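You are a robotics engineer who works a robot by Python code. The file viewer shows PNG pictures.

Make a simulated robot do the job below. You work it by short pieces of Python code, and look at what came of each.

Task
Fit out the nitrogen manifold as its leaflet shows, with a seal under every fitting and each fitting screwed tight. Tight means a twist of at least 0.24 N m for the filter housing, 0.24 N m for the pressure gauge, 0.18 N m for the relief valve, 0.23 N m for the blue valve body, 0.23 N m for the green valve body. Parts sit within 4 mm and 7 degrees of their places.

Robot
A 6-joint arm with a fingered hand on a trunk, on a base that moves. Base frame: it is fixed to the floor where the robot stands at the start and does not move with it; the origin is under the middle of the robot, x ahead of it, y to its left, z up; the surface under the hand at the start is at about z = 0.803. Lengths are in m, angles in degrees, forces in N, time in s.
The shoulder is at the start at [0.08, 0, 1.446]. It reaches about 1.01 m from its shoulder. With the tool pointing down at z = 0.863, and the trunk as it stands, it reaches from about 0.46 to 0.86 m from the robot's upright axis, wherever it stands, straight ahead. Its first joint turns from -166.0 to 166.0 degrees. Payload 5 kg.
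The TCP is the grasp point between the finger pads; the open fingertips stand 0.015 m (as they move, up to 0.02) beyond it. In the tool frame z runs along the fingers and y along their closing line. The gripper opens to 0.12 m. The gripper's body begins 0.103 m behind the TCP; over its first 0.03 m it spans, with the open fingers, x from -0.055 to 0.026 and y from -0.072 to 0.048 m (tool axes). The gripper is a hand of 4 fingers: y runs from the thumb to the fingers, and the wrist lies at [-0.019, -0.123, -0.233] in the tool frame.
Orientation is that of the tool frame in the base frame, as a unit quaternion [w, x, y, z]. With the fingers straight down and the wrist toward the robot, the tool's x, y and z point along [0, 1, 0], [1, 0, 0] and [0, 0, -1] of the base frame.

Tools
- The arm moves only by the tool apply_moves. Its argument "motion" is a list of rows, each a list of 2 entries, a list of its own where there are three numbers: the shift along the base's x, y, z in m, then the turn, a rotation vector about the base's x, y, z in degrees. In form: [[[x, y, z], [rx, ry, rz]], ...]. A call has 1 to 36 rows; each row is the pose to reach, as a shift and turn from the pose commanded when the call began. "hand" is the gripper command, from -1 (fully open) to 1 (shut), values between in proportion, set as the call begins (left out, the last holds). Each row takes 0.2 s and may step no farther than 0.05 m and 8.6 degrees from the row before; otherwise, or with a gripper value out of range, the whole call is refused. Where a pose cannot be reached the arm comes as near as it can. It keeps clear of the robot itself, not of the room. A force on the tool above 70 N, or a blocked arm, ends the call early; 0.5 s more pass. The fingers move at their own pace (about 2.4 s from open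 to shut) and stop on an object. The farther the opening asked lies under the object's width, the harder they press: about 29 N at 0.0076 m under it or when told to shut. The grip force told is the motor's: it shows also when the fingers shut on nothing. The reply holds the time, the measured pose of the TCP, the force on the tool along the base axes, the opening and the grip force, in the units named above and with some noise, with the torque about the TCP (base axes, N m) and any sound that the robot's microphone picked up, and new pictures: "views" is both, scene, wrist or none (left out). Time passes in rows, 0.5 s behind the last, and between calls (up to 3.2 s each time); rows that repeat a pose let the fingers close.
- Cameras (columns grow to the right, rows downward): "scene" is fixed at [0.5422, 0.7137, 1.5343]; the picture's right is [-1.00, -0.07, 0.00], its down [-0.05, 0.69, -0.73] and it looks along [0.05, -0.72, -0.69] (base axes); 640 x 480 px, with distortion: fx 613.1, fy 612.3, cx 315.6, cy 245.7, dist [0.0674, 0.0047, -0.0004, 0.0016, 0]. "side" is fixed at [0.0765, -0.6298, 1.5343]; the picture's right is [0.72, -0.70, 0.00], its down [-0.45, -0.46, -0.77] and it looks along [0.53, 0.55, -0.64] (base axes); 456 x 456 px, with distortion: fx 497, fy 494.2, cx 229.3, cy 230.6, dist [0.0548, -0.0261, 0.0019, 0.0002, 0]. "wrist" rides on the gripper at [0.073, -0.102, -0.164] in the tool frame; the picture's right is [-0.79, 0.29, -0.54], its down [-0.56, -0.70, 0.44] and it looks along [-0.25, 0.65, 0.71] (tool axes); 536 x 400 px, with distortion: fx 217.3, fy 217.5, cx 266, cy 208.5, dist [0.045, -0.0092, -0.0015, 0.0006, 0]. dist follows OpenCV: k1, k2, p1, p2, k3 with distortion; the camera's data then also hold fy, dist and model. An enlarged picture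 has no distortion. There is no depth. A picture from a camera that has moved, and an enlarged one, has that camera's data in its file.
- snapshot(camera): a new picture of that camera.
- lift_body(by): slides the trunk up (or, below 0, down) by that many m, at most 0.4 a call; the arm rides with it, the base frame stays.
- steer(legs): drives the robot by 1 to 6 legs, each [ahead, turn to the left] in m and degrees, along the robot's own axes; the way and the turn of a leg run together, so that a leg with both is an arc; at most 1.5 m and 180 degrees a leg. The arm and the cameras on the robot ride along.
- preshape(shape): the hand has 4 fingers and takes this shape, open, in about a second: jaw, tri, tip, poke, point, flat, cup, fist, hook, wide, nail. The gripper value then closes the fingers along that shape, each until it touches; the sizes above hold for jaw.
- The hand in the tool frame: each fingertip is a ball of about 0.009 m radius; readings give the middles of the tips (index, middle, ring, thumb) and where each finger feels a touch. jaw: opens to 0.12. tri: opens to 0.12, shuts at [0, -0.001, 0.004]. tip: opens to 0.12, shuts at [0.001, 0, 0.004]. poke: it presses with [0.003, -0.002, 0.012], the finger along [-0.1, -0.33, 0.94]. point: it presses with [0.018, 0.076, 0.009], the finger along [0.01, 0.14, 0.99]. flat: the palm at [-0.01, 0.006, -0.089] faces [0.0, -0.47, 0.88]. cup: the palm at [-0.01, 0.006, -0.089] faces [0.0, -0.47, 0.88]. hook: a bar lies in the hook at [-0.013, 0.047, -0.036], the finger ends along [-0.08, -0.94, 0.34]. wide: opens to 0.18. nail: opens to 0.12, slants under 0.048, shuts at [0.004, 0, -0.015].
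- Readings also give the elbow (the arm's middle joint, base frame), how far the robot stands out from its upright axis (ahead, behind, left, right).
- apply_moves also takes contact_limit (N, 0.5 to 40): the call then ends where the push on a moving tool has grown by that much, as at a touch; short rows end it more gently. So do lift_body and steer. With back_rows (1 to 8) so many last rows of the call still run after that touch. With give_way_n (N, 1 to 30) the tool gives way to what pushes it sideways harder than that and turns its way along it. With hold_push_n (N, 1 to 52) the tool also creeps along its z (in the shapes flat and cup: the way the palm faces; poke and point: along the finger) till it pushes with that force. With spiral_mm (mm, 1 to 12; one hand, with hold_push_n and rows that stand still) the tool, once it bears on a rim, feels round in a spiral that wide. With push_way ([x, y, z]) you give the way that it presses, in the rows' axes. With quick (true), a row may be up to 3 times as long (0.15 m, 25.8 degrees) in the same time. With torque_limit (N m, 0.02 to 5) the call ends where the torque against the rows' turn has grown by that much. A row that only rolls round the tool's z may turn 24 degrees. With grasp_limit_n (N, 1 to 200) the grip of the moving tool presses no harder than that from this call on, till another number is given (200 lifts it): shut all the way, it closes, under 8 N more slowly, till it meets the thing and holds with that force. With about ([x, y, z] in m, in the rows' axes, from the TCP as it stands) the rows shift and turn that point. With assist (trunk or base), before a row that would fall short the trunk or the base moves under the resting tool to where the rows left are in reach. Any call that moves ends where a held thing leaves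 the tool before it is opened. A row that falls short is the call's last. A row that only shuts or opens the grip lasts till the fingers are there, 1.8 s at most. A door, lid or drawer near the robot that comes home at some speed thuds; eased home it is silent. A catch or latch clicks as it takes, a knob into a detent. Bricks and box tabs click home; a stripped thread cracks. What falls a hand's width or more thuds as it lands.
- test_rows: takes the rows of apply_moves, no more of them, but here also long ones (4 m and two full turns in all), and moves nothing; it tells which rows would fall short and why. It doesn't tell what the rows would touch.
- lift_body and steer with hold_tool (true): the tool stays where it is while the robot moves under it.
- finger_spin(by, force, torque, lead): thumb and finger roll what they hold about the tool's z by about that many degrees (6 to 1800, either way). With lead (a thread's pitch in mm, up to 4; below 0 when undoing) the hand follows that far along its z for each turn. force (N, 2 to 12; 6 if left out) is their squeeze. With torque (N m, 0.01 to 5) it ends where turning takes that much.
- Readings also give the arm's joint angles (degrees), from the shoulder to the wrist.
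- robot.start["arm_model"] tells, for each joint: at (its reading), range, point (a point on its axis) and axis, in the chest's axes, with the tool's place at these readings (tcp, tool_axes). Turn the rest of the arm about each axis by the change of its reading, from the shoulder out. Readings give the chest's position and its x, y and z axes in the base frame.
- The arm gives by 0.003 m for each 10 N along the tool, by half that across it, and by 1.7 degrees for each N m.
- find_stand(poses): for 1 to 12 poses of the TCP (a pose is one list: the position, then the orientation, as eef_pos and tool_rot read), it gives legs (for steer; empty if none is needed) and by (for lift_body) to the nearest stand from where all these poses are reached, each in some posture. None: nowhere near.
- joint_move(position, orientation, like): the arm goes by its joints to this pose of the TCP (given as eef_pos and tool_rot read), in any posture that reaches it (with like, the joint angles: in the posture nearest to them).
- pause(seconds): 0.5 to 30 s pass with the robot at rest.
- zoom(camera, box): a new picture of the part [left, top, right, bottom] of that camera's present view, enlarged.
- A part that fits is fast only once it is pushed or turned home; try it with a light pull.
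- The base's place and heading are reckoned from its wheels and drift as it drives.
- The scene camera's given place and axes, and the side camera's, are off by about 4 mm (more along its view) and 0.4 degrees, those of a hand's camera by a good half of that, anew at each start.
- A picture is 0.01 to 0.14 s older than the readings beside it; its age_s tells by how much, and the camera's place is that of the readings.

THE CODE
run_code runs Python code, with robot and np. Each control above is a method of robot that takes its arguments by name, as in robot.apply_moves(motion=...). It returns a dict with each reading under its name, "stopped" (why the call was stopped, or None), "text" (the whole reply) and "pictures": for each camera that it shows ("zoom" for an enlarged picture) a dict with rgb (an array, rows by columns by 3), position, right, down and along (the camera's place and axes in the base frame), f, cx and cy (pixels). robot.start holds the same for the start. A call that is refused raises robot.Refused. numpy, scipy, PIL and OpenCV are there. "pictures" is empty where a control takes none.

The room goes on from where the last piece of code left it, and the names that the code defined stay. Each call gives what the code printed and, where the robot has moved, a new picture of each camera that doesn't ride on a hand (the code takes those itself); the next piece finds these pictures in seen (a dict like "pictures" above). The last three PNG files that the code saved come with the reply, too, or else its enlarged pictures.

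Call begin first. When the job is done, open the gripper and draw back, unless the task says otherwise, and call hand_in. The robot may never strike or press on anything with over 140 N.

Request:
begin()

```text
The code runs in /workdir/runs/start0.
time_s: 0.0
eef_pos: [0.7021, 0.1291, 1.1485]
tool_rot: [0.001, 0.707, 0.707, 0.0]
contact_force: [-0.7, 0.5, 0.6]
wrist_torque: [0.01, -0.01, 0.03]
opening: 0.1197
finger_force: 0.0
shape: jaw
fingertips: [[0.0076, 0.0679, 0.004], [-0.0138, 0.0692, 0.005], [-0.036, 0.0681, -0.0003], [-0.0011, -0.069, 0.0029]]
joint angles: [-12.4, 36.0, 0.0, 105.7, -7.7, -105.2, 7.9]
elbow: [0.3463, 0.0608, 1.1397]
trunk travel left (down, up): [-0.725, 0.115]
robot x, y, heading: [0.0008, 0.0033, 0.1]
stands out: [0.795, 0.296, 0.338, 0.338]
chest position: [0.0004, -0.0003, 1.4453]
chest axes: [[1.0, 0.0, -0.0001], [0.0, 1.0, 0.0], [0.0001, 0.0, 1.0]]
at 0 s; pictures: scene, side
```

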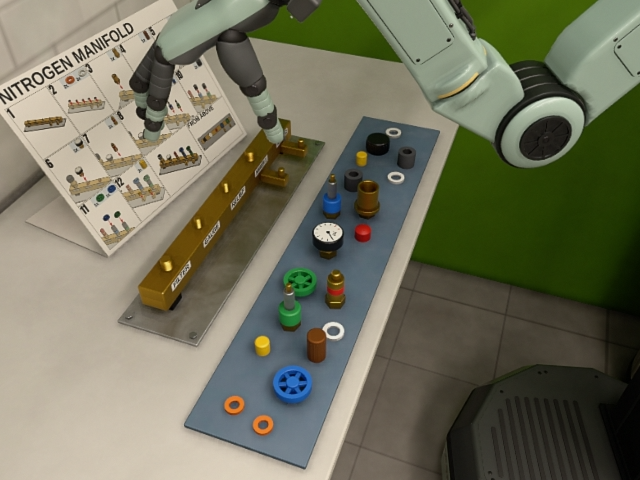

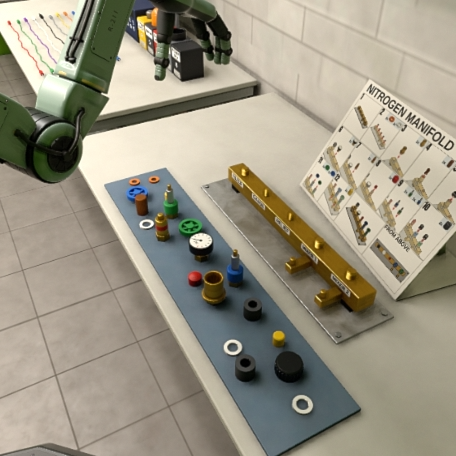

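```python
import json
print({k:(v if k!='pictures' else list(v.keys())) for k,v in robot.start.items()})
from PIL import Image
def save(p,name,scale=1):
    im=Image.fromarray(p['rgb'] if isinstance(p,dict) else p)
    if scale!=1: im=im.resize((int(im.width*scale),int(im.height*scale)),Image.LANCZOS)
    im.save(name)
r=robot.zoom(camera='side',box=[296,70,456,310])
print(r.keys(), r['pictures']['zoom'].keys(), r['pictures']['zoom']['rgb'].shape)
save(r['pictures']['zoom'],'a.png')
r=robot.zoom(camera='scene',box=[0,0,260,260])
save(r['pictures']['zoom'],'b.png')
r=robot.snapshot(camera='wrist')
save(r['pictures']['wrist'],'c.png',2)
print({k:v for k,v in r['pictures']['wrist'].items() if k!='rgb'})
```

```text
{'stopped': None, 'text': 'time_s: 0.0\neef_pos: [0.7021, 0.1291, 1.1485]\ntool_rot: [0.001, 0.707, 0.707, 0.0]\ncontact_force: [-0.7, 0.5, 0.6]\nwrist_torque: [0.01, -0.01, 0.03]\nopening: 0.1197\nfinger_force: 0.0\nshape: jaw\nfingertips: [[0.0076, 0.0679, 0.004], [-0.0138, 0.0692, 0.005], [-0.036, 0.0681, -0.0003], [-0.0011, -0.069, 0.0029]]\njoint angles: [-12.4, 36.0, 0.0, 105.7, -7.7, -105.2, 7.9]\nelbow: [0.3463, 0.0608, 1.1397]\ntrunk travel left (down, up): [-0.725, 0.115]\nrobot x, y, heading: [0.0008, 0.0033, 0.1]\nstands out: [0.795, 0.296, 0.338, 0.338]\nchest position: [0.0004, -0.0003, 1.4453]\nchest axes: [[1.0, 0.0, -0.0001], [0.0, 1.0, 0.0], [0.0001, 0.0, 1.0]]', 'time_s': 0.0, 'eef_pos': [0.7021, 0.1291, 1.1485], 'tool_rot': [0.001, 0.707, 0.707, 0.0], 'contact_force': [-0.7, 0.5, 0.6], 'wrist_torque': [0.01, -0.01, 0.03], 'opening': 0.1197, 'finger_force': 0.0, 'shape': 'jaw', 'fingertips': [[0.0076, 0.0679, 0.004], [-0.0138, 0.0692, 0.005], [-0.036, 0.0681, -0.0003], [-0.0011, -0.069, 0.0029]], 'joint angles': [-12.4, 36.0, 0.0, 105.7, -7.7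, -105.2, 7.9], 'elbow': [0.3463, 0.0608, 1.1397], 'trunk travel left (down, up)': [-0.725, 0.115], 'robot x, y, heading': [0.0008, 0.0033, 0.1], 'stands out': [0.795, 0.296, 0.338, 0.338], 'chest position': [0.0004, -0.0003, 1.4453], 'chest axes': [[1.0, 0.0, -0.0001], [0.0, 1.0, 0.0], [0.0001, 0.0, 1.0]], 'pictures': ['scene', 'wrist', 'side'], 'arm_model': {'at': [-12.4, 36.02, 0.0, 105.68, -7.69, -105.21, 7.93], 'range': [[-164.0, 164.0], [-66.0, 124.0], [0.0, 0.0], [2.0, 147.0], [-164.0, 164.0], [-115.0, 115.0], [-172.0, 172.0]], 'point': [[0.0798, -0.0001, 0.1051], [0.0798, -0.0001, 0.0001], [0.15, 0.0154, -0.0987], [0.3443, 0.0581, -0.3064], [0.4398, 0.0791, -0.245], [0.5797, 0.1098, -0.0636], [0.6218, 0.1099, -0.1195]], 'axis': [[0.0001, 0.0, -1.0], [0.2148, -0.9767, 0.0], [0.0, 0.0, 0.0], [0.2148, -0.9767, 0.0], [0.6053, 0.1331, 0.7848], [0.1103, -0.9904, 0.0829], [0.602, 0.0002, -0.7985]], 'slides': [False, False, False, False, False, False, False], 'tcp': [0.7026, 0.1293, -0.2966], 'tool_axes': [[-0.0001, 1.0, 0.0002], [1.0, 0.0001, 0.0002], [0.0002, 0.0002, -1.0]]}}
dict_keys(['stopped', 'text', '1.90 times; it has an f, cx and cy of its own', 'pictures']) dict_keys(['position', 'right', 'down', 'along', 'f', 'cx', 'cy', 'age_s', 'rgb']) (456, 456, 3)
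{'position': array([0.6009, 0.2029, 1.3123]), 'right': array([ 0.288 , -0.789 ,  0.5427]), 'down': array([-0.7003, -0.5601, -0.4425]), 'along': array([ 0.6532, -0.2527, -0.7139]), 'f': 217.3, 'cx': 266.0, 'cy': 208.5, 'fy': 217.5, 'dist': array([ 0.045 , -0.0092, -0.0015,  0.0006,  0.    ]), 'model': 'radial', 'age_s': 0.043}
at 0 s; pictures: a.png, b.png, c.png
```

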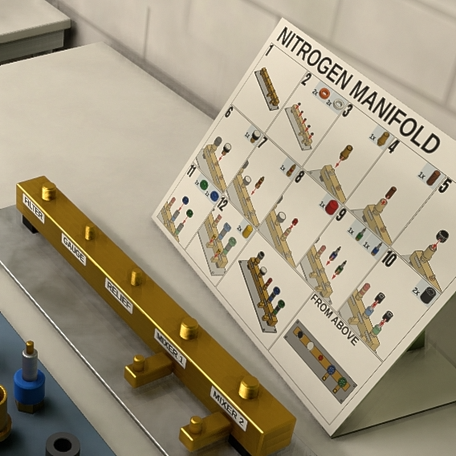

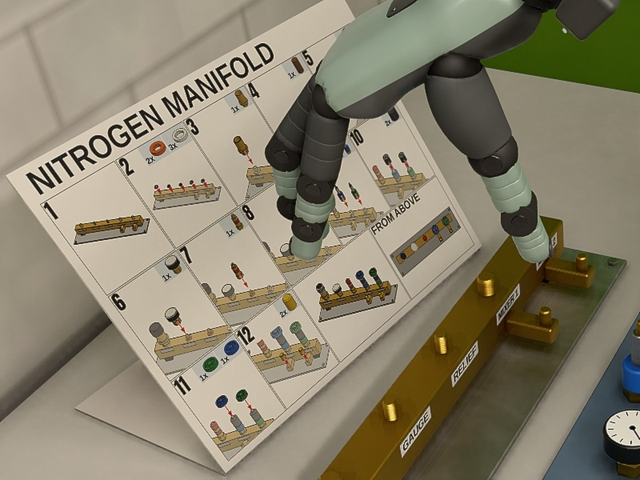

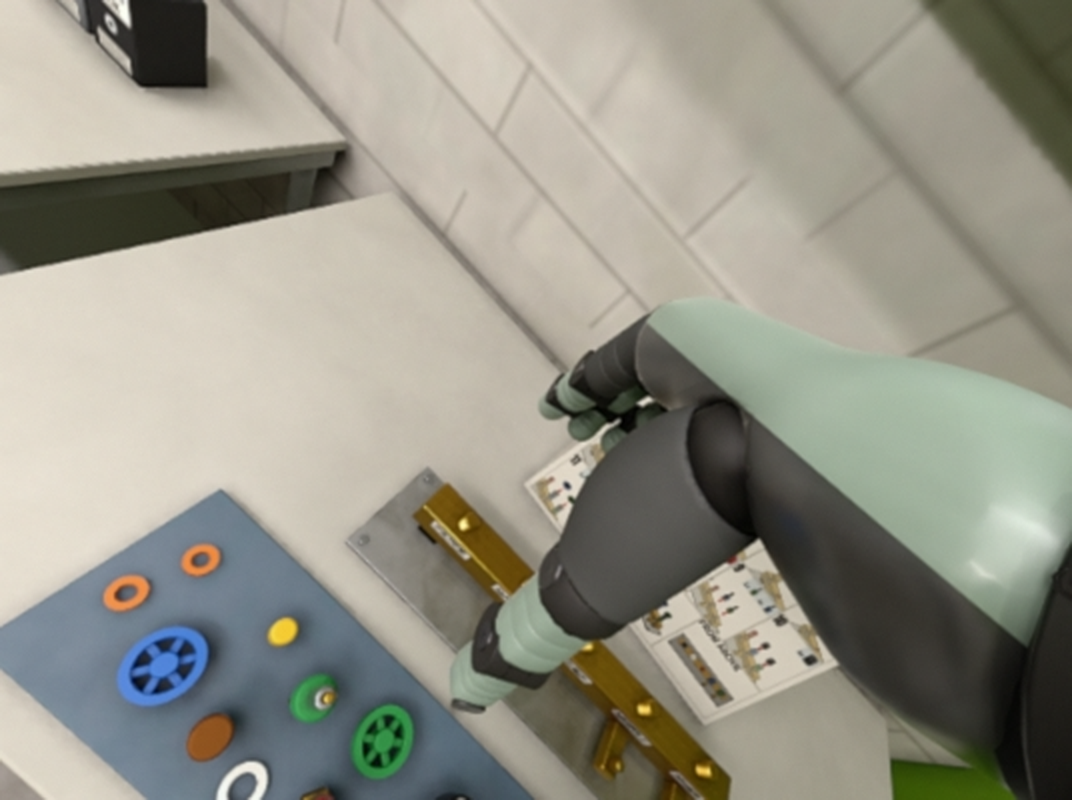

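```python
from scipy.spatial.transform import Rotation as Rot
import cv2
def lin_rows(d, rv=(0,0,0), step=0.04, astep=7.5):
    d=np.array(d,float); rv=np.array(rv,float)
    n=int(max(1,np.ceil(np.linalg.norm(d)/step),np.ceil(np.linalg.norm(rv)/astep)))
    return [[list(d*(i+1)/n),list(rv*(i+1)/n)] for i in range(n)]
r=robot.apply_moves(motion=lin_rows([-0.12,-0.2,0.05]))
print(r['text'])
def zoom(cam,box,name,scale=1):
    p=robot.zoom(camera=cam,box=[int(b) for b in box])['pictures']['zoom']
    save(p,name,scale); return p
zoom('scene',[0,0,140,140],'a.png',1.5)
zoom('scene',[100,0,260,140],'b.png',1.5)
zoom('scene',[30,120,220,260],'c.png',1.5)
```

```text
time_s: 1.1
eef_pos: [0.6451, 0.0332, 1.1728]
tool_rot: [0.001, 0.707, 0.707, 0.002]
contact_force: [0.8, -0.3, -0.1]
wrist_torque: [0.03, 0.0, 0.0]
opening: 0.1199
finger_force: 0.1
shape: jaw
fingertips: [[0.0076, 0.0679, 0.004], [-0.0138, 0.0692, 0.005], [-0.036, 0.0681, -0.0003], [-0.0011, -0.069, 0.0029]]
joint angles: [-1.7, 32.2, 0.0, 120.2, -1.0, -115.2, 1.0]
elbow: [0.3297, 0.008, 1.1236]
out of reach, approached as far as the arm can: row 3 (row 3: joint 5 at its end (1 is at the shoulder); short by 0.005 m and 0.0 degrees)
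joints allow a turn about the tool's z of: [0.0, -20.0]
trunk travel left (down, up): [-0.725, 0.115]
robot x, y, heading: [0.0008, 0.0033, 0.1]
stands out: [0.737, 0.296, 0.338, 0.338]
chest position: [0.0002, -0.0008, 1.4453]
chest axes: [[1.0, 0.0001, 0.0], [-0.0001, 1.0, 0.0003], [0.0, -0.0003, 1.0]]
at 1 s; pictures: scene, side, a.png, b.png, c.png
```

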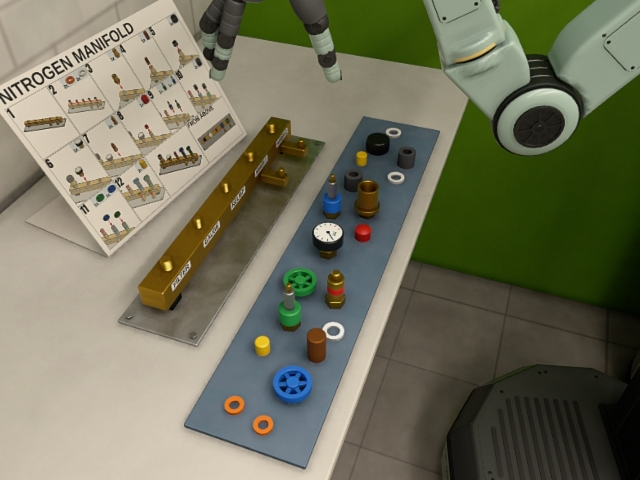

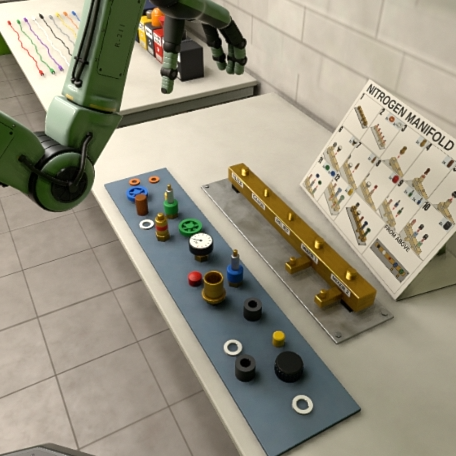

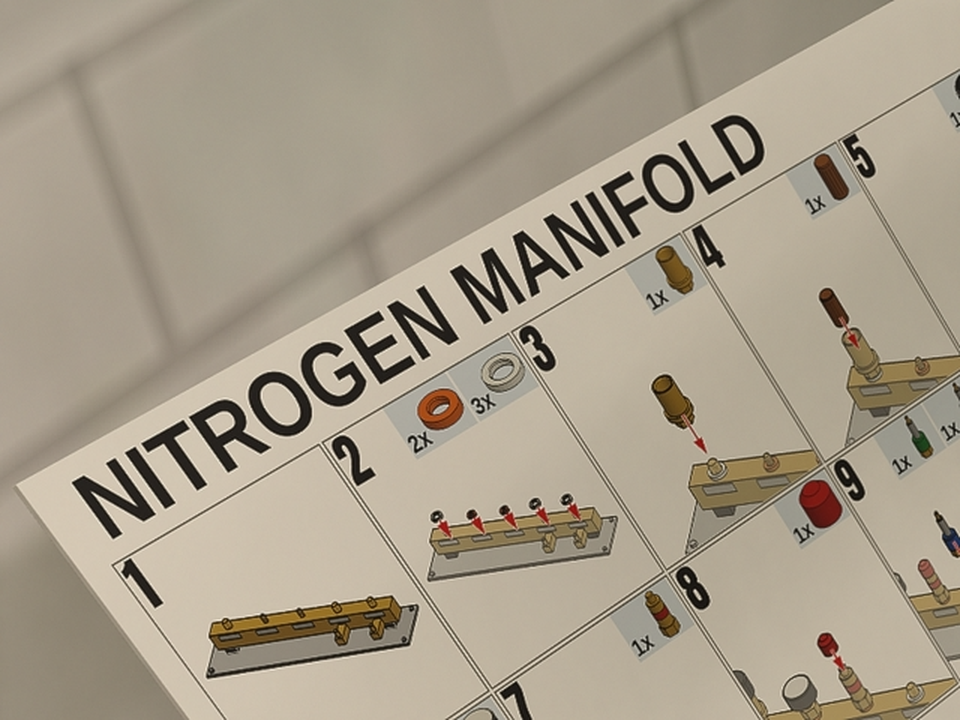

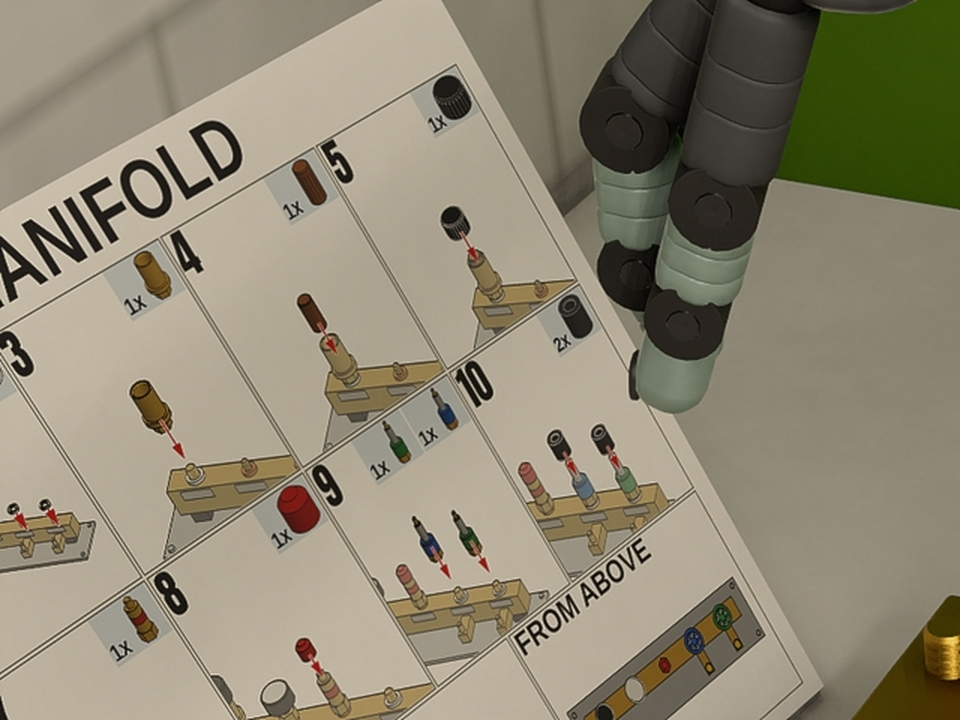

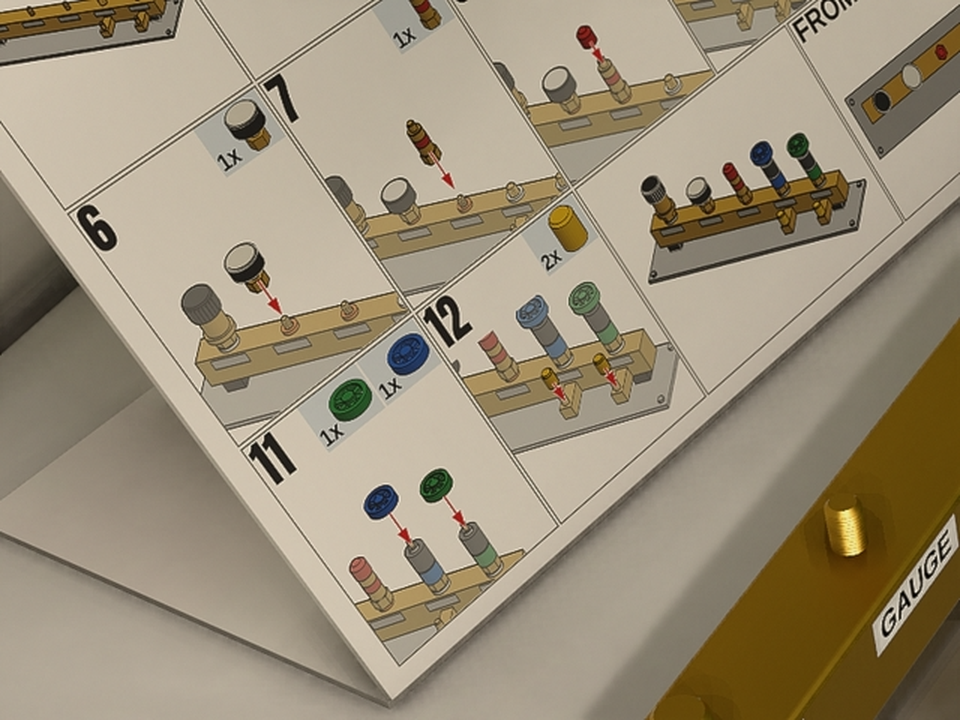

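```python
zoom('scene',[55,60,115,120],'a.png',1.6)
zoom('scene',[150,100,245,180],'b.png',1.6)
zoom('side',[368,88,428,148],'c.png',2)
```

```text
at 1 s; pictures: a.png, b.png, c.png
```

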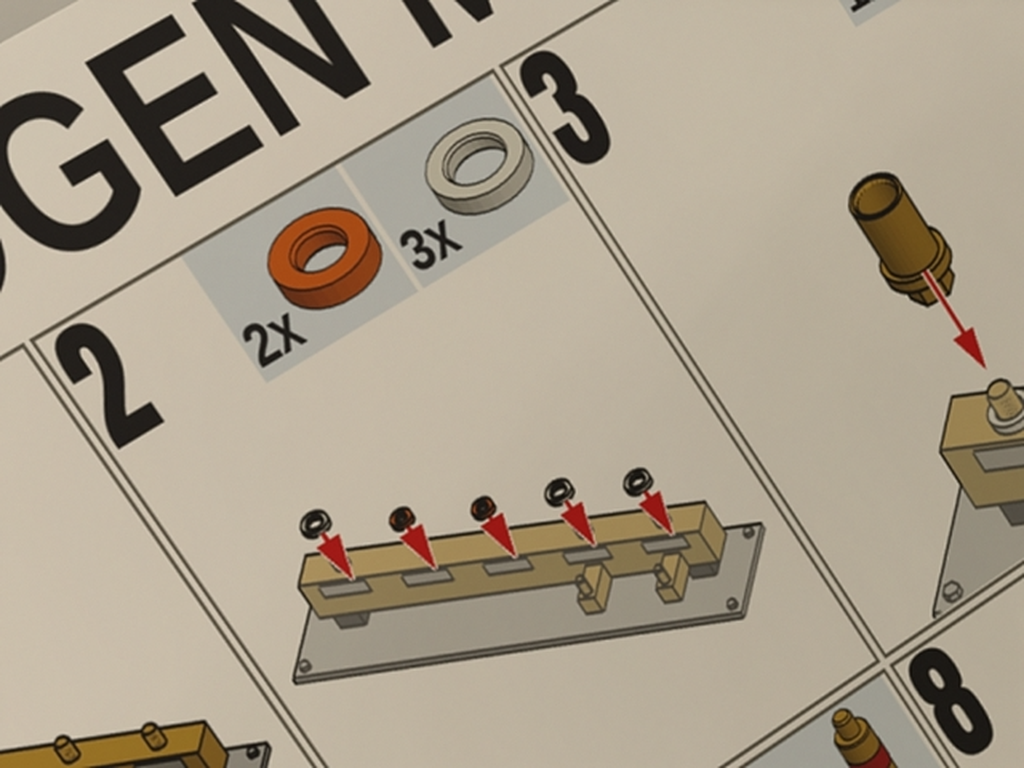

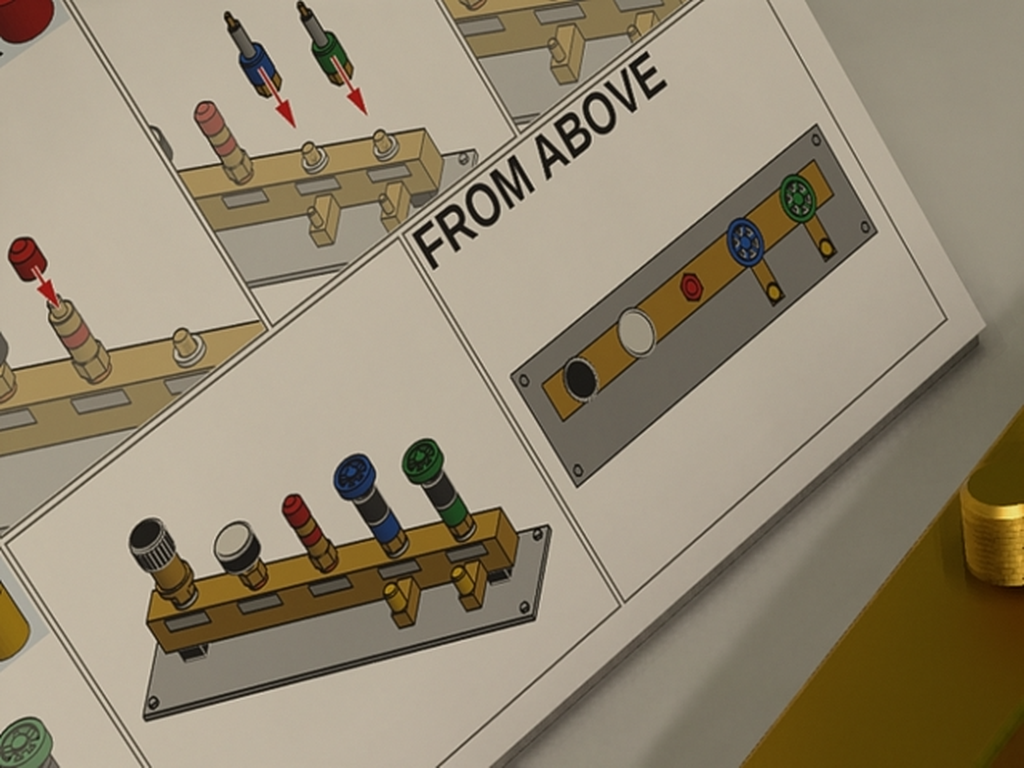

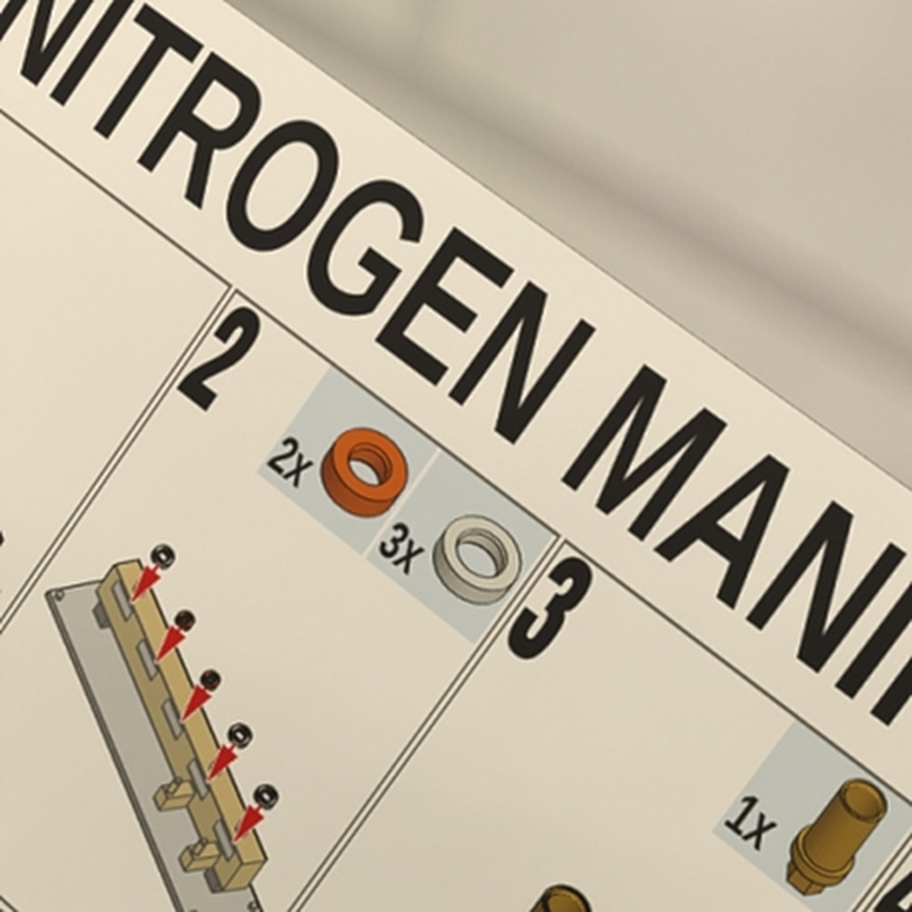

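```python
zoom('scene',[200,300,360,450],'a.png',1.6)
zoom('scene',[260,200,400,340],'b.png',1.6)
zoom('scene',[300,110,440,230],'c.png',1.6)
```

```text
at 1 s; pictures: a.png, b.png, c.png
```

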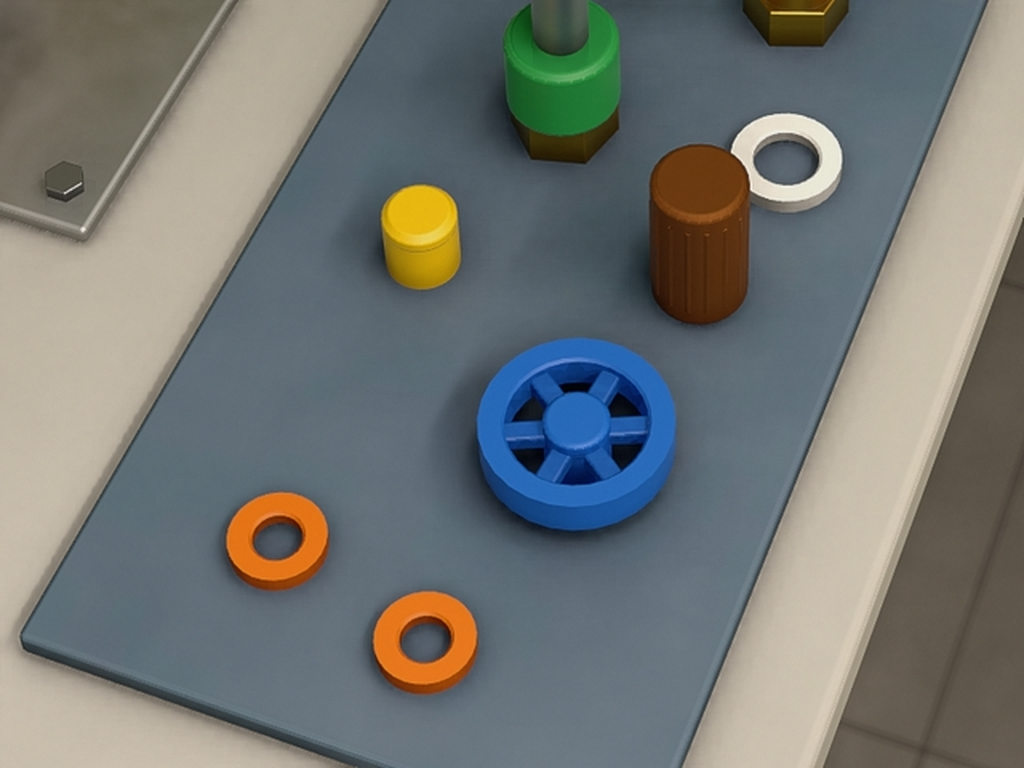

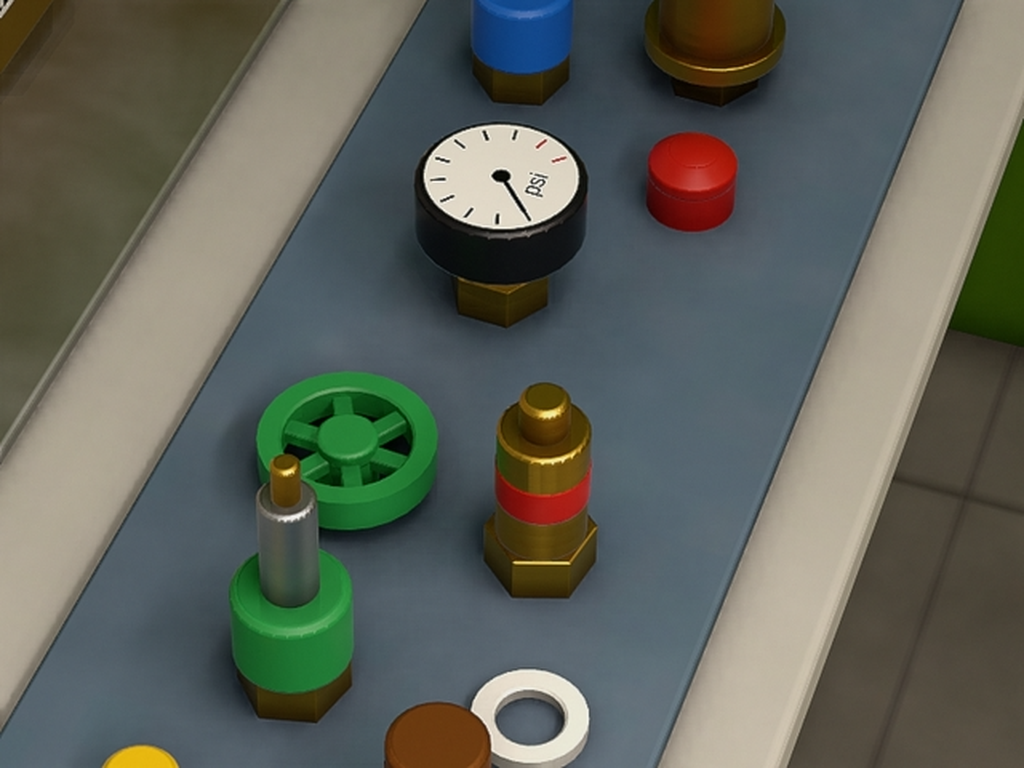

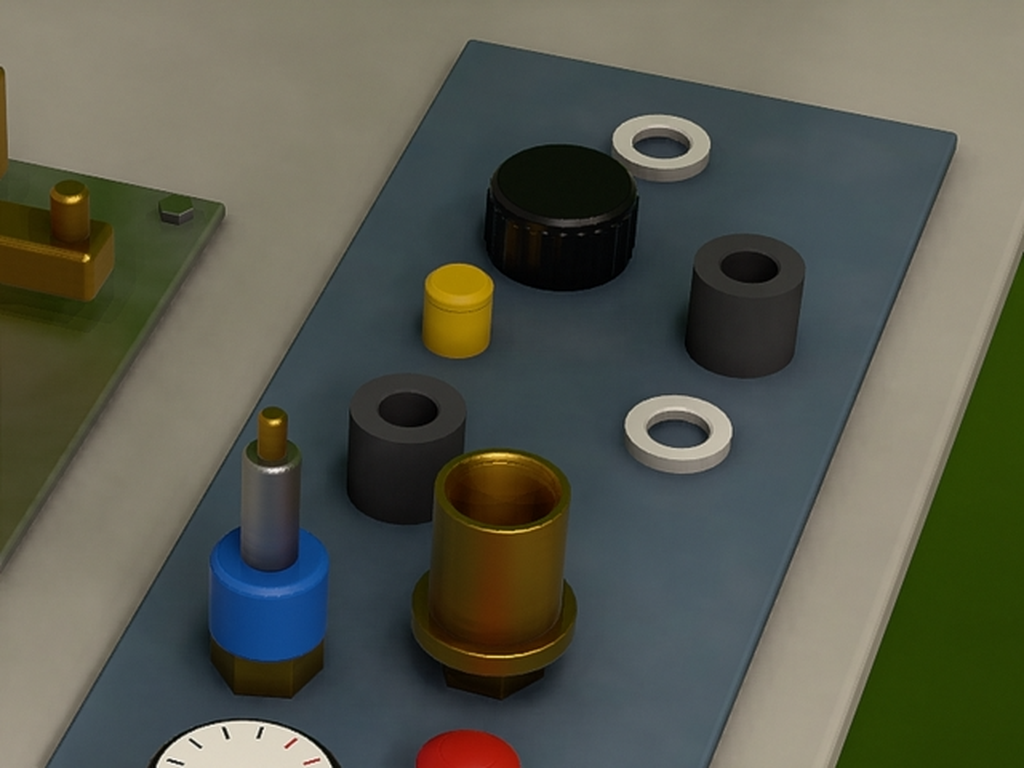

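```python
import time
zoom('scene',[110,200,270,350],'a.png',1.6)
zoom('scene',[200,105,340,215],'b.png',1.6)
zoom('side',[270,220,400,350],'c.png',2.2)
for c in ['scene','side']:
    print({k:v for k,v in robot.start['pictures'][c].items() if k!='rgb'})
p=robot.zoom(camera='scene',box=[200,105,340,215])['pictures']['zoom']
print({k:v for k,v in p.items() if k!='rgb'})
```

```text
{'position': array([0.5422, 0.7137, 1.5343]), 'right': array([-0.9976, -0.0692,  0.    ]), 'down': array([-0.0476,  0.6857, -0.7263]), 'along': array([ 0.0503, -0.7246, -0.6873]), 'f': 613.1, 'cx': 315.6, 'cy': 245.7, 'fy': 612.3, 'dist': array([ 0.0674,  0.0047, -0.0004,  0.0016,  0.    ]), 'model': 'radial', 'age_s': 0.061}
{'position': array([ 0.0765, -0.6298,  1.5343]), 'right': array([ 0.7176, -0.6964,  0.    ]), 'down': array([-0.4474, -0.461 , -0.7663]), 'along': array([ 0.5337,  0.5499, -0.6424]), 'f': 497.0, 'cx': 229.3, 'cy': 230.6, 'fy': 494.2, 'dist': array([ 0.0548, -0.0261,  0.0019,  0.0002,  0.    ]), 'model': 'radial', 'age_s': 0.091}
{'position': array([0.5422, 0.7137, 1.5343]), 'right': array([-0.9976, -0.0692,  0.    ]), 'down': array([-0.0476,  0.6857, -0.7263]), 'along': array([ 0.0503, -0.7246, -0.6873]), 'f': 2683.0, 'cx': 519.1, 'cy': 614.1, 'age_s': 0.096}
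at 1 s; pictures: a.png, b.png, c.png
```

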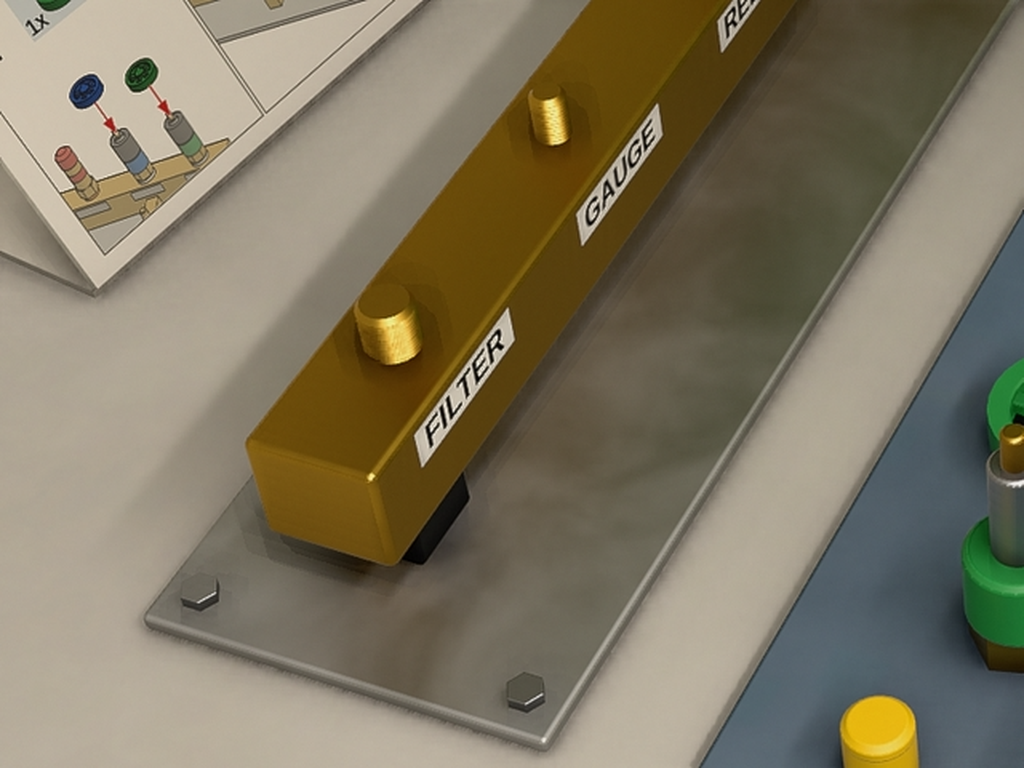

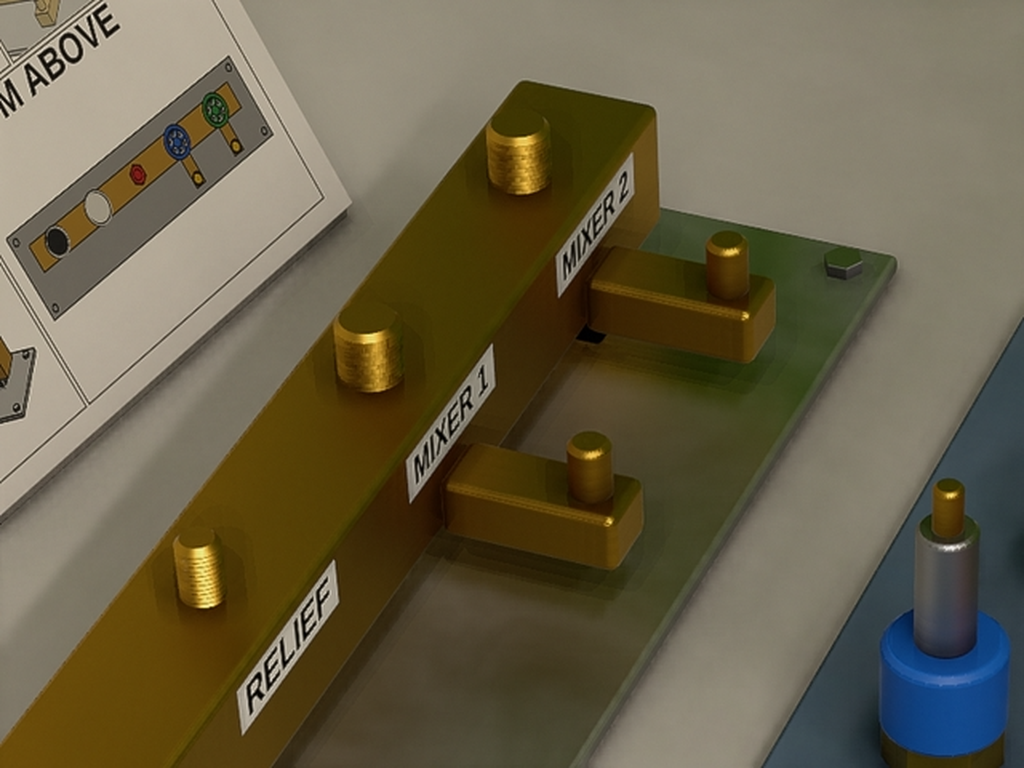

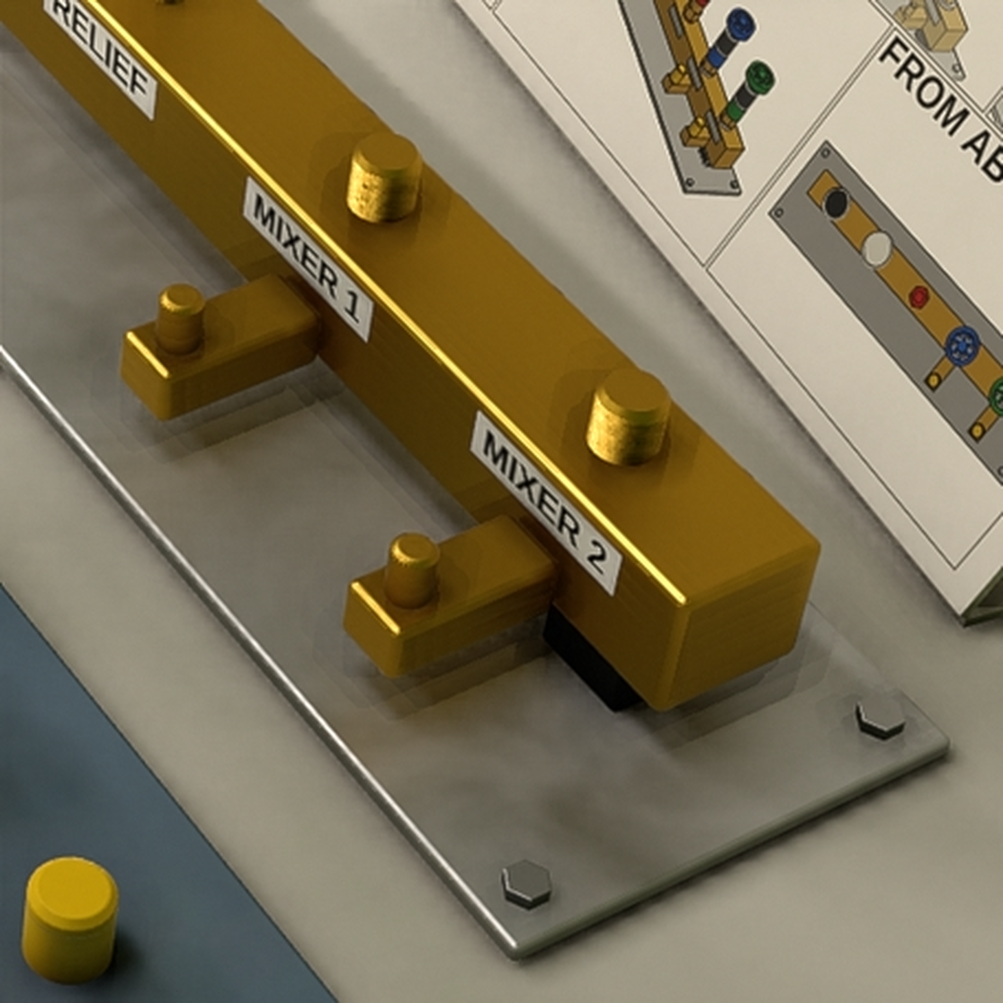

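```python
lib = r'''
import numpy as np, cv2, json, pickle
from PIL import Image, ImageDraw
from scipy.spatial.transform import Rotation as Rot
from scipy.optimize import least_squares
from scipy import ndimage as ndi
CAM={}
def cam_init(robot):
    for c in ['scene','side']:
        p=robot.start['pictures'][c]
        R=np.array([p['right'],p['down'],p['along']],float)
        u,s,vt=np.linalg.svd(R); R=u@vt
        CAM[c]=dict(R0=R,p0=np.array(p['position'],float),R=R.copy(),p=np.array(p['position'],float),f=p['f'],fy=p['fy'],cx=p['cx'],cy=p['cy'],dist=np.array(p['dist']))
def RP(pic):
    c=pic.get('cam')
    if c in CAM: return CAM[c]['R'],CAM[c]['p']
    return np.array([pic['right'],pic['down'],pic['along']],float),np.array(pic['position'],float)
def proj(pic,X,Rp=None):
    R,p=RP(pic) if Rp is None else Rp
    X=np.asarray(X,float); Y=(X-p)@R.T
    x=Y[...,0]/Y[...,2]; y=Y[...,1]/Y[...,2]
    if 'dist' in pic and pic['dist'] is not None:
        k1,k2,p1,p2,k3=pic['dist']; r2=x*x+y*y; k=1+k1*r2+k2*r2**2+k3*r2**3
        x,y=x*k+2*p1*x*y+p2*(r2+2*x*x), y*k+p1*(r2+2*y*y)+2*p2*x*y
    return np.stack([pic['f']*x+pic['cx'],pic.get('fy',pic['f'])*y+pic['cy']],-1)
def norm_xy(pic,uv):
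    uv=np.asarray(uv,float)
    x=(uv[...,0]-pic['cx'])/pic['f']; y=(uv[...,1]-pic['cy'])/pic.get('fy',pic['f'])
    if 'dist' in pic and pic['dist'] is not None:
        k1,k2,p1,p2,k3=pic['dist']; x0,y0=x,y
        for i in range(20):
            r2=x*x+y*y; k=1+k1*r2+k2*r2**2+k3*r2**3
            x,y=(x0-2*p1*x*y-p2*(r2+2*x*x))/k,(y0-p1*(r2+2*y*y)-2*p2*x*y)/k
    return np.stack([x,y],-1)
def ray(pic,uv):
    R,p=RP(pic); n=norm_xy(pic,uv)
    d=np.concatenate([n,np.ones(n.shape[:-1]+(1,))],-1)@R
    return p,d/np.linalg.norm(d,axis=-1,keepdims=True)
def onz(pic,uv,z):
    p,d=ray(pic,uv); t=(z-p[2])/d[...,2]; return p+d*t[...,None]
def tri(*obs):
    A=np.zeros((3,3)); b=np.zeros(3); rs=[]
    for pic,uv in obs:
        p,d=ray(pic,uv); M=np.eye(3)-np.outer(d,d); A+=M; b+=M@p; rs.append((p,M))
    X=np.linalg.solve(A,b)
    return X,[float(np.linalg.norm(M@(X-p))) for p,M in rs]
def rawpic(c):
    d=CAM[c]; return dict(cam=c,f=d['f'],fy=d['fy'],cx=d['cx'],cy=d['cy'],dist=d['dist'])
'''
open('lib.py','w').write(lib); exec(lib); cam_init(robot)
S=rawpic('scene'); D=rawpic('side')
rough={'or1':((234,404),(154,179)),'or2':((263,424),(134,181)),'wheelB':((292.5,381),(137,191)),'elem':((316.5,335),(141,196)),
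'wh1':((333,330),(147,224)),'vG':((289,285),(167,185)),'wheelG':((300,279),(191,225)),'relief':((336,271),(160,214)),'gauge':((328,233),(201,240)),
'red':((363,229),(195,276)),'vB':((332,176),(234,250)),'hous':((368,186),(213,278)),'sl1':((353,174),(253,304)),'wh2':((396,177),(232,347)),'sl2':((407,151),(245,361)),
'y2':((362,155),(279,336)),'cap':((378,139),(289,362)),'wh3':((393,132),(302,404)),
's1':((166,262),(244,169)),'s2':((197,220),(267,190)),'s3':((225,184),(291,213)),'s4':((250,154),(319,240)),'s5':((273,120),(351,271)),'o1':((282,169),(293,258)),'o2':((302,141),(324,291))}
for k,(a,b) in rough.items():
    X,e=tri((S,a),(D,b)); print(k,X.round(4),np.round(e,4))
```

```text
or1 [0.6814 0.2704 0.8145] [0.001 0.001]
or2 [0.6387 0.2976 0.8152] [0.0011 0.0011]
wheelB [0.6063 0.2388 0.8293] [0.0002 0.0002]
elem [0.5785 0.1807 0.8581] [0.0006 0.0006]
wh1 [0.5563 0.1351 0.8139] [0.0001 0.0001]
vG [0.6189 0.1273 0.8977] [0.0019 0.0019]
wheelG [0.6138 0.0478 0.8289] [0.0008 0.0008]
relief [0.5552 0.0752 0.878 ] [0.001 0.001]
gauge [ 0.5742 -0.0318  0.8578] [0.0008 0.0008]
red [ 0.5155 -0.0789  0.8277] [0.0003 0.0003]
vB [ 0.5723 -0.1326  0.8977] [0.0006 0.0006]
hous [ 0.5092 -0.1413  0.8726] [0.0007 0.0007]
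sl1 [ 0.5367 -0.2182  0.8404] [0.0001 0.0001]
wh2 [ 0.4539 -0.247   0.8161] [0.0005 0.0005]
sl2 [ 0.4346 -0.2963  0.8435] [0.0012 0.0012]
y2 [ 0.5212 -0.2953  0.8308] [0.001 0.001]
cap [ 0.4898 -0.3448  0.8364] [0.0006 0.0006]
wh3 [ 0.4566 -0.4019  0.8172] [0.0004 0.0004]
s1 [0.8115 0.0748 0.8781] [0.0016 0.0016]
s2 [ 0.7855 -0.0239  0.8784] [0.0012 0.0012]
s3 [ 0.7567 -0.1194  0.8803] [0.0009 0.0009]
s4 [ 0.7285 -0.2151  0.879 ] [0.0007 0.0007]
s5 [ 0.6955 -0.3156  0.8882] [0.0019 0.0019]
o1 [ 0.6683 -0.2005  0.8588] [0.0006 0.0006]
o2 [ 0.6405 -0.2972  0.8576] [0.0018 0.0018]
at 1 s; pictures: none, as the robot has not moved
```

```python
lib2 = r'''
ST={}
R_DOWN=np.array([[0,1,0],[1,0,0],[0,0,-1.]]).T
def Ryaw(yaw): return Rot.from_euler('z',yaw,degrees=True).as_matrix()@R_DOWN
def q2R(q): return Rot.from_quat([q[1],q[2],q[3],q[0]]).as_matrix()
def R2q(R):
    q=Rot.from_matrix(R).as_quat(); return [float(q[3]),float(q[0]),float(q[1]),float(q[2])]
def upd(r,verbose=True,tag=''):
    ST['r']=r; ST['p']=np.array(r['eef_pos']); ST['R']=q2R(r['tool_rot'])
    if verbose: show(r,tag)
    return r
SKIP=('time_s','eef_pos','tool_rot','contact_force','wrist_torque','opening','finger_force','shape','fingertips','joint angles','elbow','trunk travel','robot x','stands out','chest')
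def yaw_tilt(R):
    M=R@R_DOWN.T; yaw=np.degrees(np.arctan2(M[1,0]-M[0,1],M[0,0]+M[1,1]))
    return yaw,np.degrees(R[:2,2])
def show(r,tag=''):
    R=q2R(r['tool_rot']); yaw,t=yaw_tilt(R)
    ex=[l for l in r['text'].split('\n') if not l.startswith(SKIP)]
    print(f"{tag} t={r['time_s']} p={r['eef_pos']} yaw={yaw:.1f} tilt={t.round(1)} F={r['contact_force']} T={r['wrist_torque']} op={r['opening']} ff={r['finger_force']}", '| '+' | '.join(ex) if ex else '')
def rows_to(dp,rv,step=0.04,astep=7.5,n=None):
    dp=np.array(dp,float); rv=np.array(rv,float)
    if n is None: n=int(max(1,np.ceil(np.linalg.norm(dp)/step),np.ceil(np.linalg.norm(rv)/astep)))
    return [[[float(a) for a in dp*(i+1)/n],[float(a) for a in rv*(i+1)/n]] for i in range(n)]
def rel(dp=(0,0,0),rv=(0,0,0),step=0.04,astep=7.5,hold=0,verbose=True,tag='',**kw):
    rows=rows_to(dp,rv,step,astep); rows+= [rows[-1]]*hold
    return upd(robot.apply_moves(motion=rows,**kw),verbose,tag)
def goto(p=None,yaw=None,step=0.04,astep=7.5,hold=0,verbose=True,tag='',**kw):
    dp=np.zeros(3) if p is None else np.array([ST['p'][i] if a is None else a for i,a in enumerate(p)])-ST['p']
    rv=np.zeros(3) if yaw is None else Rot.from_matrix(Ryaw(yaw)@ST['R'].T).as_rotvec(degrees=True)
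    return rel(dp,rv,step,astep,hold,verbose,tag,**kw)
def hand_for(op,full=0.12): return float(np.clip(1-2*op/full,-1,1))
def grip(op=None,hand=None,n=1,verbose=True,tag='',**kw):
    h=hand_for(op) if hand is None else hand
    return upd(robot.apply_moves(motion=[[[0,0,0],[0,0,0]]]*n,hand=h,**kw),verbose,tag)
def tips(r=None):
    r=r or ST['r']; return np.array(r['eef_pos'])+np.array(r['fingertips'])@q2R(r['tool_rot']).T
def Z(cam,X,half=0.04):
    """enlarged picture round the point X; half = half height in m"""
    d=CAM[cam]; uv=proj(rawpic(cam),X); dist=(np.array(X)-d['p'])@d['R'][2]
    h=half*d['f']/dist; W,H=(640,480) if cam=='scene' else (456,456); w=h*W/H
    u=np.clip(uv[0],w,W-w); v=np.clip(uv[1],h,H-h)
    box=[int(round(u-w)),int(round(v-h)),int(round(u+w)),int(round(v+h))]
    p=dict(robot.zoom(camera=cam,box=box)['pictures']['zoom']); p['cam']=cam; p.pop('dist',None); p.pop('fy',None); return p
def circ(c,r,n=72):
    a=np.linspace(0,2*np.pi,n); return np.array(c)+np.stack([r*np.cos(a),r*np.sin(a),0*a],-1)
def draw(pic,curves=(),pts=(),scale=1,gamma=1.0):
    im=pic['rgb']
    if gamma!=1: im=(255*(im/255.)**gamma).astype(np.uint8)
    im=cv2.resize(im,None,fx=scale,fy=scale,interpolation=cv2.INTER_CUBIC) if scale!=1 else im.copy()
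    im=np.ascontiguousarray(im)
    for c in curves:
        uv=(proj(pic,c)+OFF)*scale-0.5
        for q in uv: cv2.circle(im,(int(q[0]*16),int(q[1]*16)),12,(255,0,255),-1,cv2.LINE_AA,4)
    for X in pts:
        q=(proj(pic,X)+OFF)*scale-0.5
        cv2.drawMarker(im,(int(round(q[0])),int(round(q[1]))),(0,255,255),cv2.MARKER_CROSS,12,1)
    return im
OFF=0.5
def mont(ims,name,h=None,cols=None):
    h=h or max(i.shape[0] for i in ims)
    ims=[cv2.resize(i,(int(round(i.shape[1]*h/i.shape[0])),h),interpolation=cv2.INTER_AREA if h<i.shape[0] else cv2.INTER_CUBIC) for i in ims]
    cols=cols or len(ims); rows=[np.hstack(ims[i:i+cols]) for i in range(0,len(ims),cols)]
    W=max(r.shape[1] for r in rows); rows=[np.pad(r,((0,0),(0,W-r.shape[1]),(0,0))) for r in rows]
    Image.fromarray(np.vstack(rows)).save(name)
def look(X,half=0.04,name='a.png',curves=(),pts=(),h=480,gamma=1.0):
    a=Z('scene',X,half); b=Z('side',X,half)
    mont([draw(a,curves,pts,gamma=gamma),draw(b,curves,pts,gamma=gamma)],name,h); return a,b
'''
open('lib2.py','w').write(lib2); exec(lib2)
upd(robot.pause(seconds=0.5))
goto([0.66,0.0,1.10],0)
goto([0.64,-0.02,0.99],0)
r=upd(robot.preshape(shape='nail')); print(r['fingertips'])
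r=grip(0.035); print(r['fingertips'], r['joint angles'])
look(ST['p']+[0,0,0.03],0.08,'a.png',pts=list(tips())+[ST['p']],h=600)
w=robot.snapshot(camera='wrist')['pictures']['wrist']; save(draw(w,pts=list(tips())+[ST['p']],scale=2),'b.png')
```

```text
t=1.6 p=[0.645, 0.0327, 1.1728] yaw=0.0 tilt=[0. 0.] F=[-1.0, 0.7, 0.1] T=[0.0, -0.01, -0.03] op=0.1199 ff=0.1 | mean force: [-0.19, -0.34, -0.05]
 t=2.7 p=[0.662, 0.0007, 1.0987] yaw=0.0 tilt=[0.2 0.1] F=[0.4, 0.9, 0.2] T=[-0.02, 0.03, 0.0] op=0.1199 ff=0.0 | joints allow a turn about the tool's z of: [60.0, -60.0]
 t=3.7 p=[0.6384, -0.0195, 0.9913] yaw=0.2 tilt=[0.2 0. ] F=[0.5, 0.2, 0.1] T=[0.01, 0.01, -0.01] op=0.12 ff=0.0 | joints allow a turn about the tool's z of: [80.0, -90.0]
 t=4.6 p=[0.6384, -0.0202, 0.9901] yaw=0.2 tilt=[0.2 0. ] F=[-0.1, 0.6, 1.0] T=[0.01, 0.01, 0.01] op=0.1159 ff=0.0 
[[0.0014, 0.0624, 0.0052], [-0.0122, -0.0032, -0.0487], [-0.0322, -0.0076, -0.0633], [-0.0002, -0.0696, 0.0016]]
 t=6.9 p=[0.6384, -0.0203, 0.99] yaw=0.2 tilt=[0.2 0. ] F=[-0.1, 0.0, -0.3] T=[0.03, 0.02, -0.02] op=0.0351 ff=0.0 | mean force: [0.12, 0.12, 0.04] | joints allow a turn about the tool's z of: [80.0, -90.0]
[[0.0037, 0.0263, -0.0148], [-0.0119, -0.0045, -0.0559], [-0.0331, -0.0096, -0.0648], [0.0035, -0.0286, -0.0164]] [5.1, 14.0, 0.0, 111.0, 3.2, -87.9, -4.3]
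at 7 s; pictures: scene, side, a.png, b.png
```

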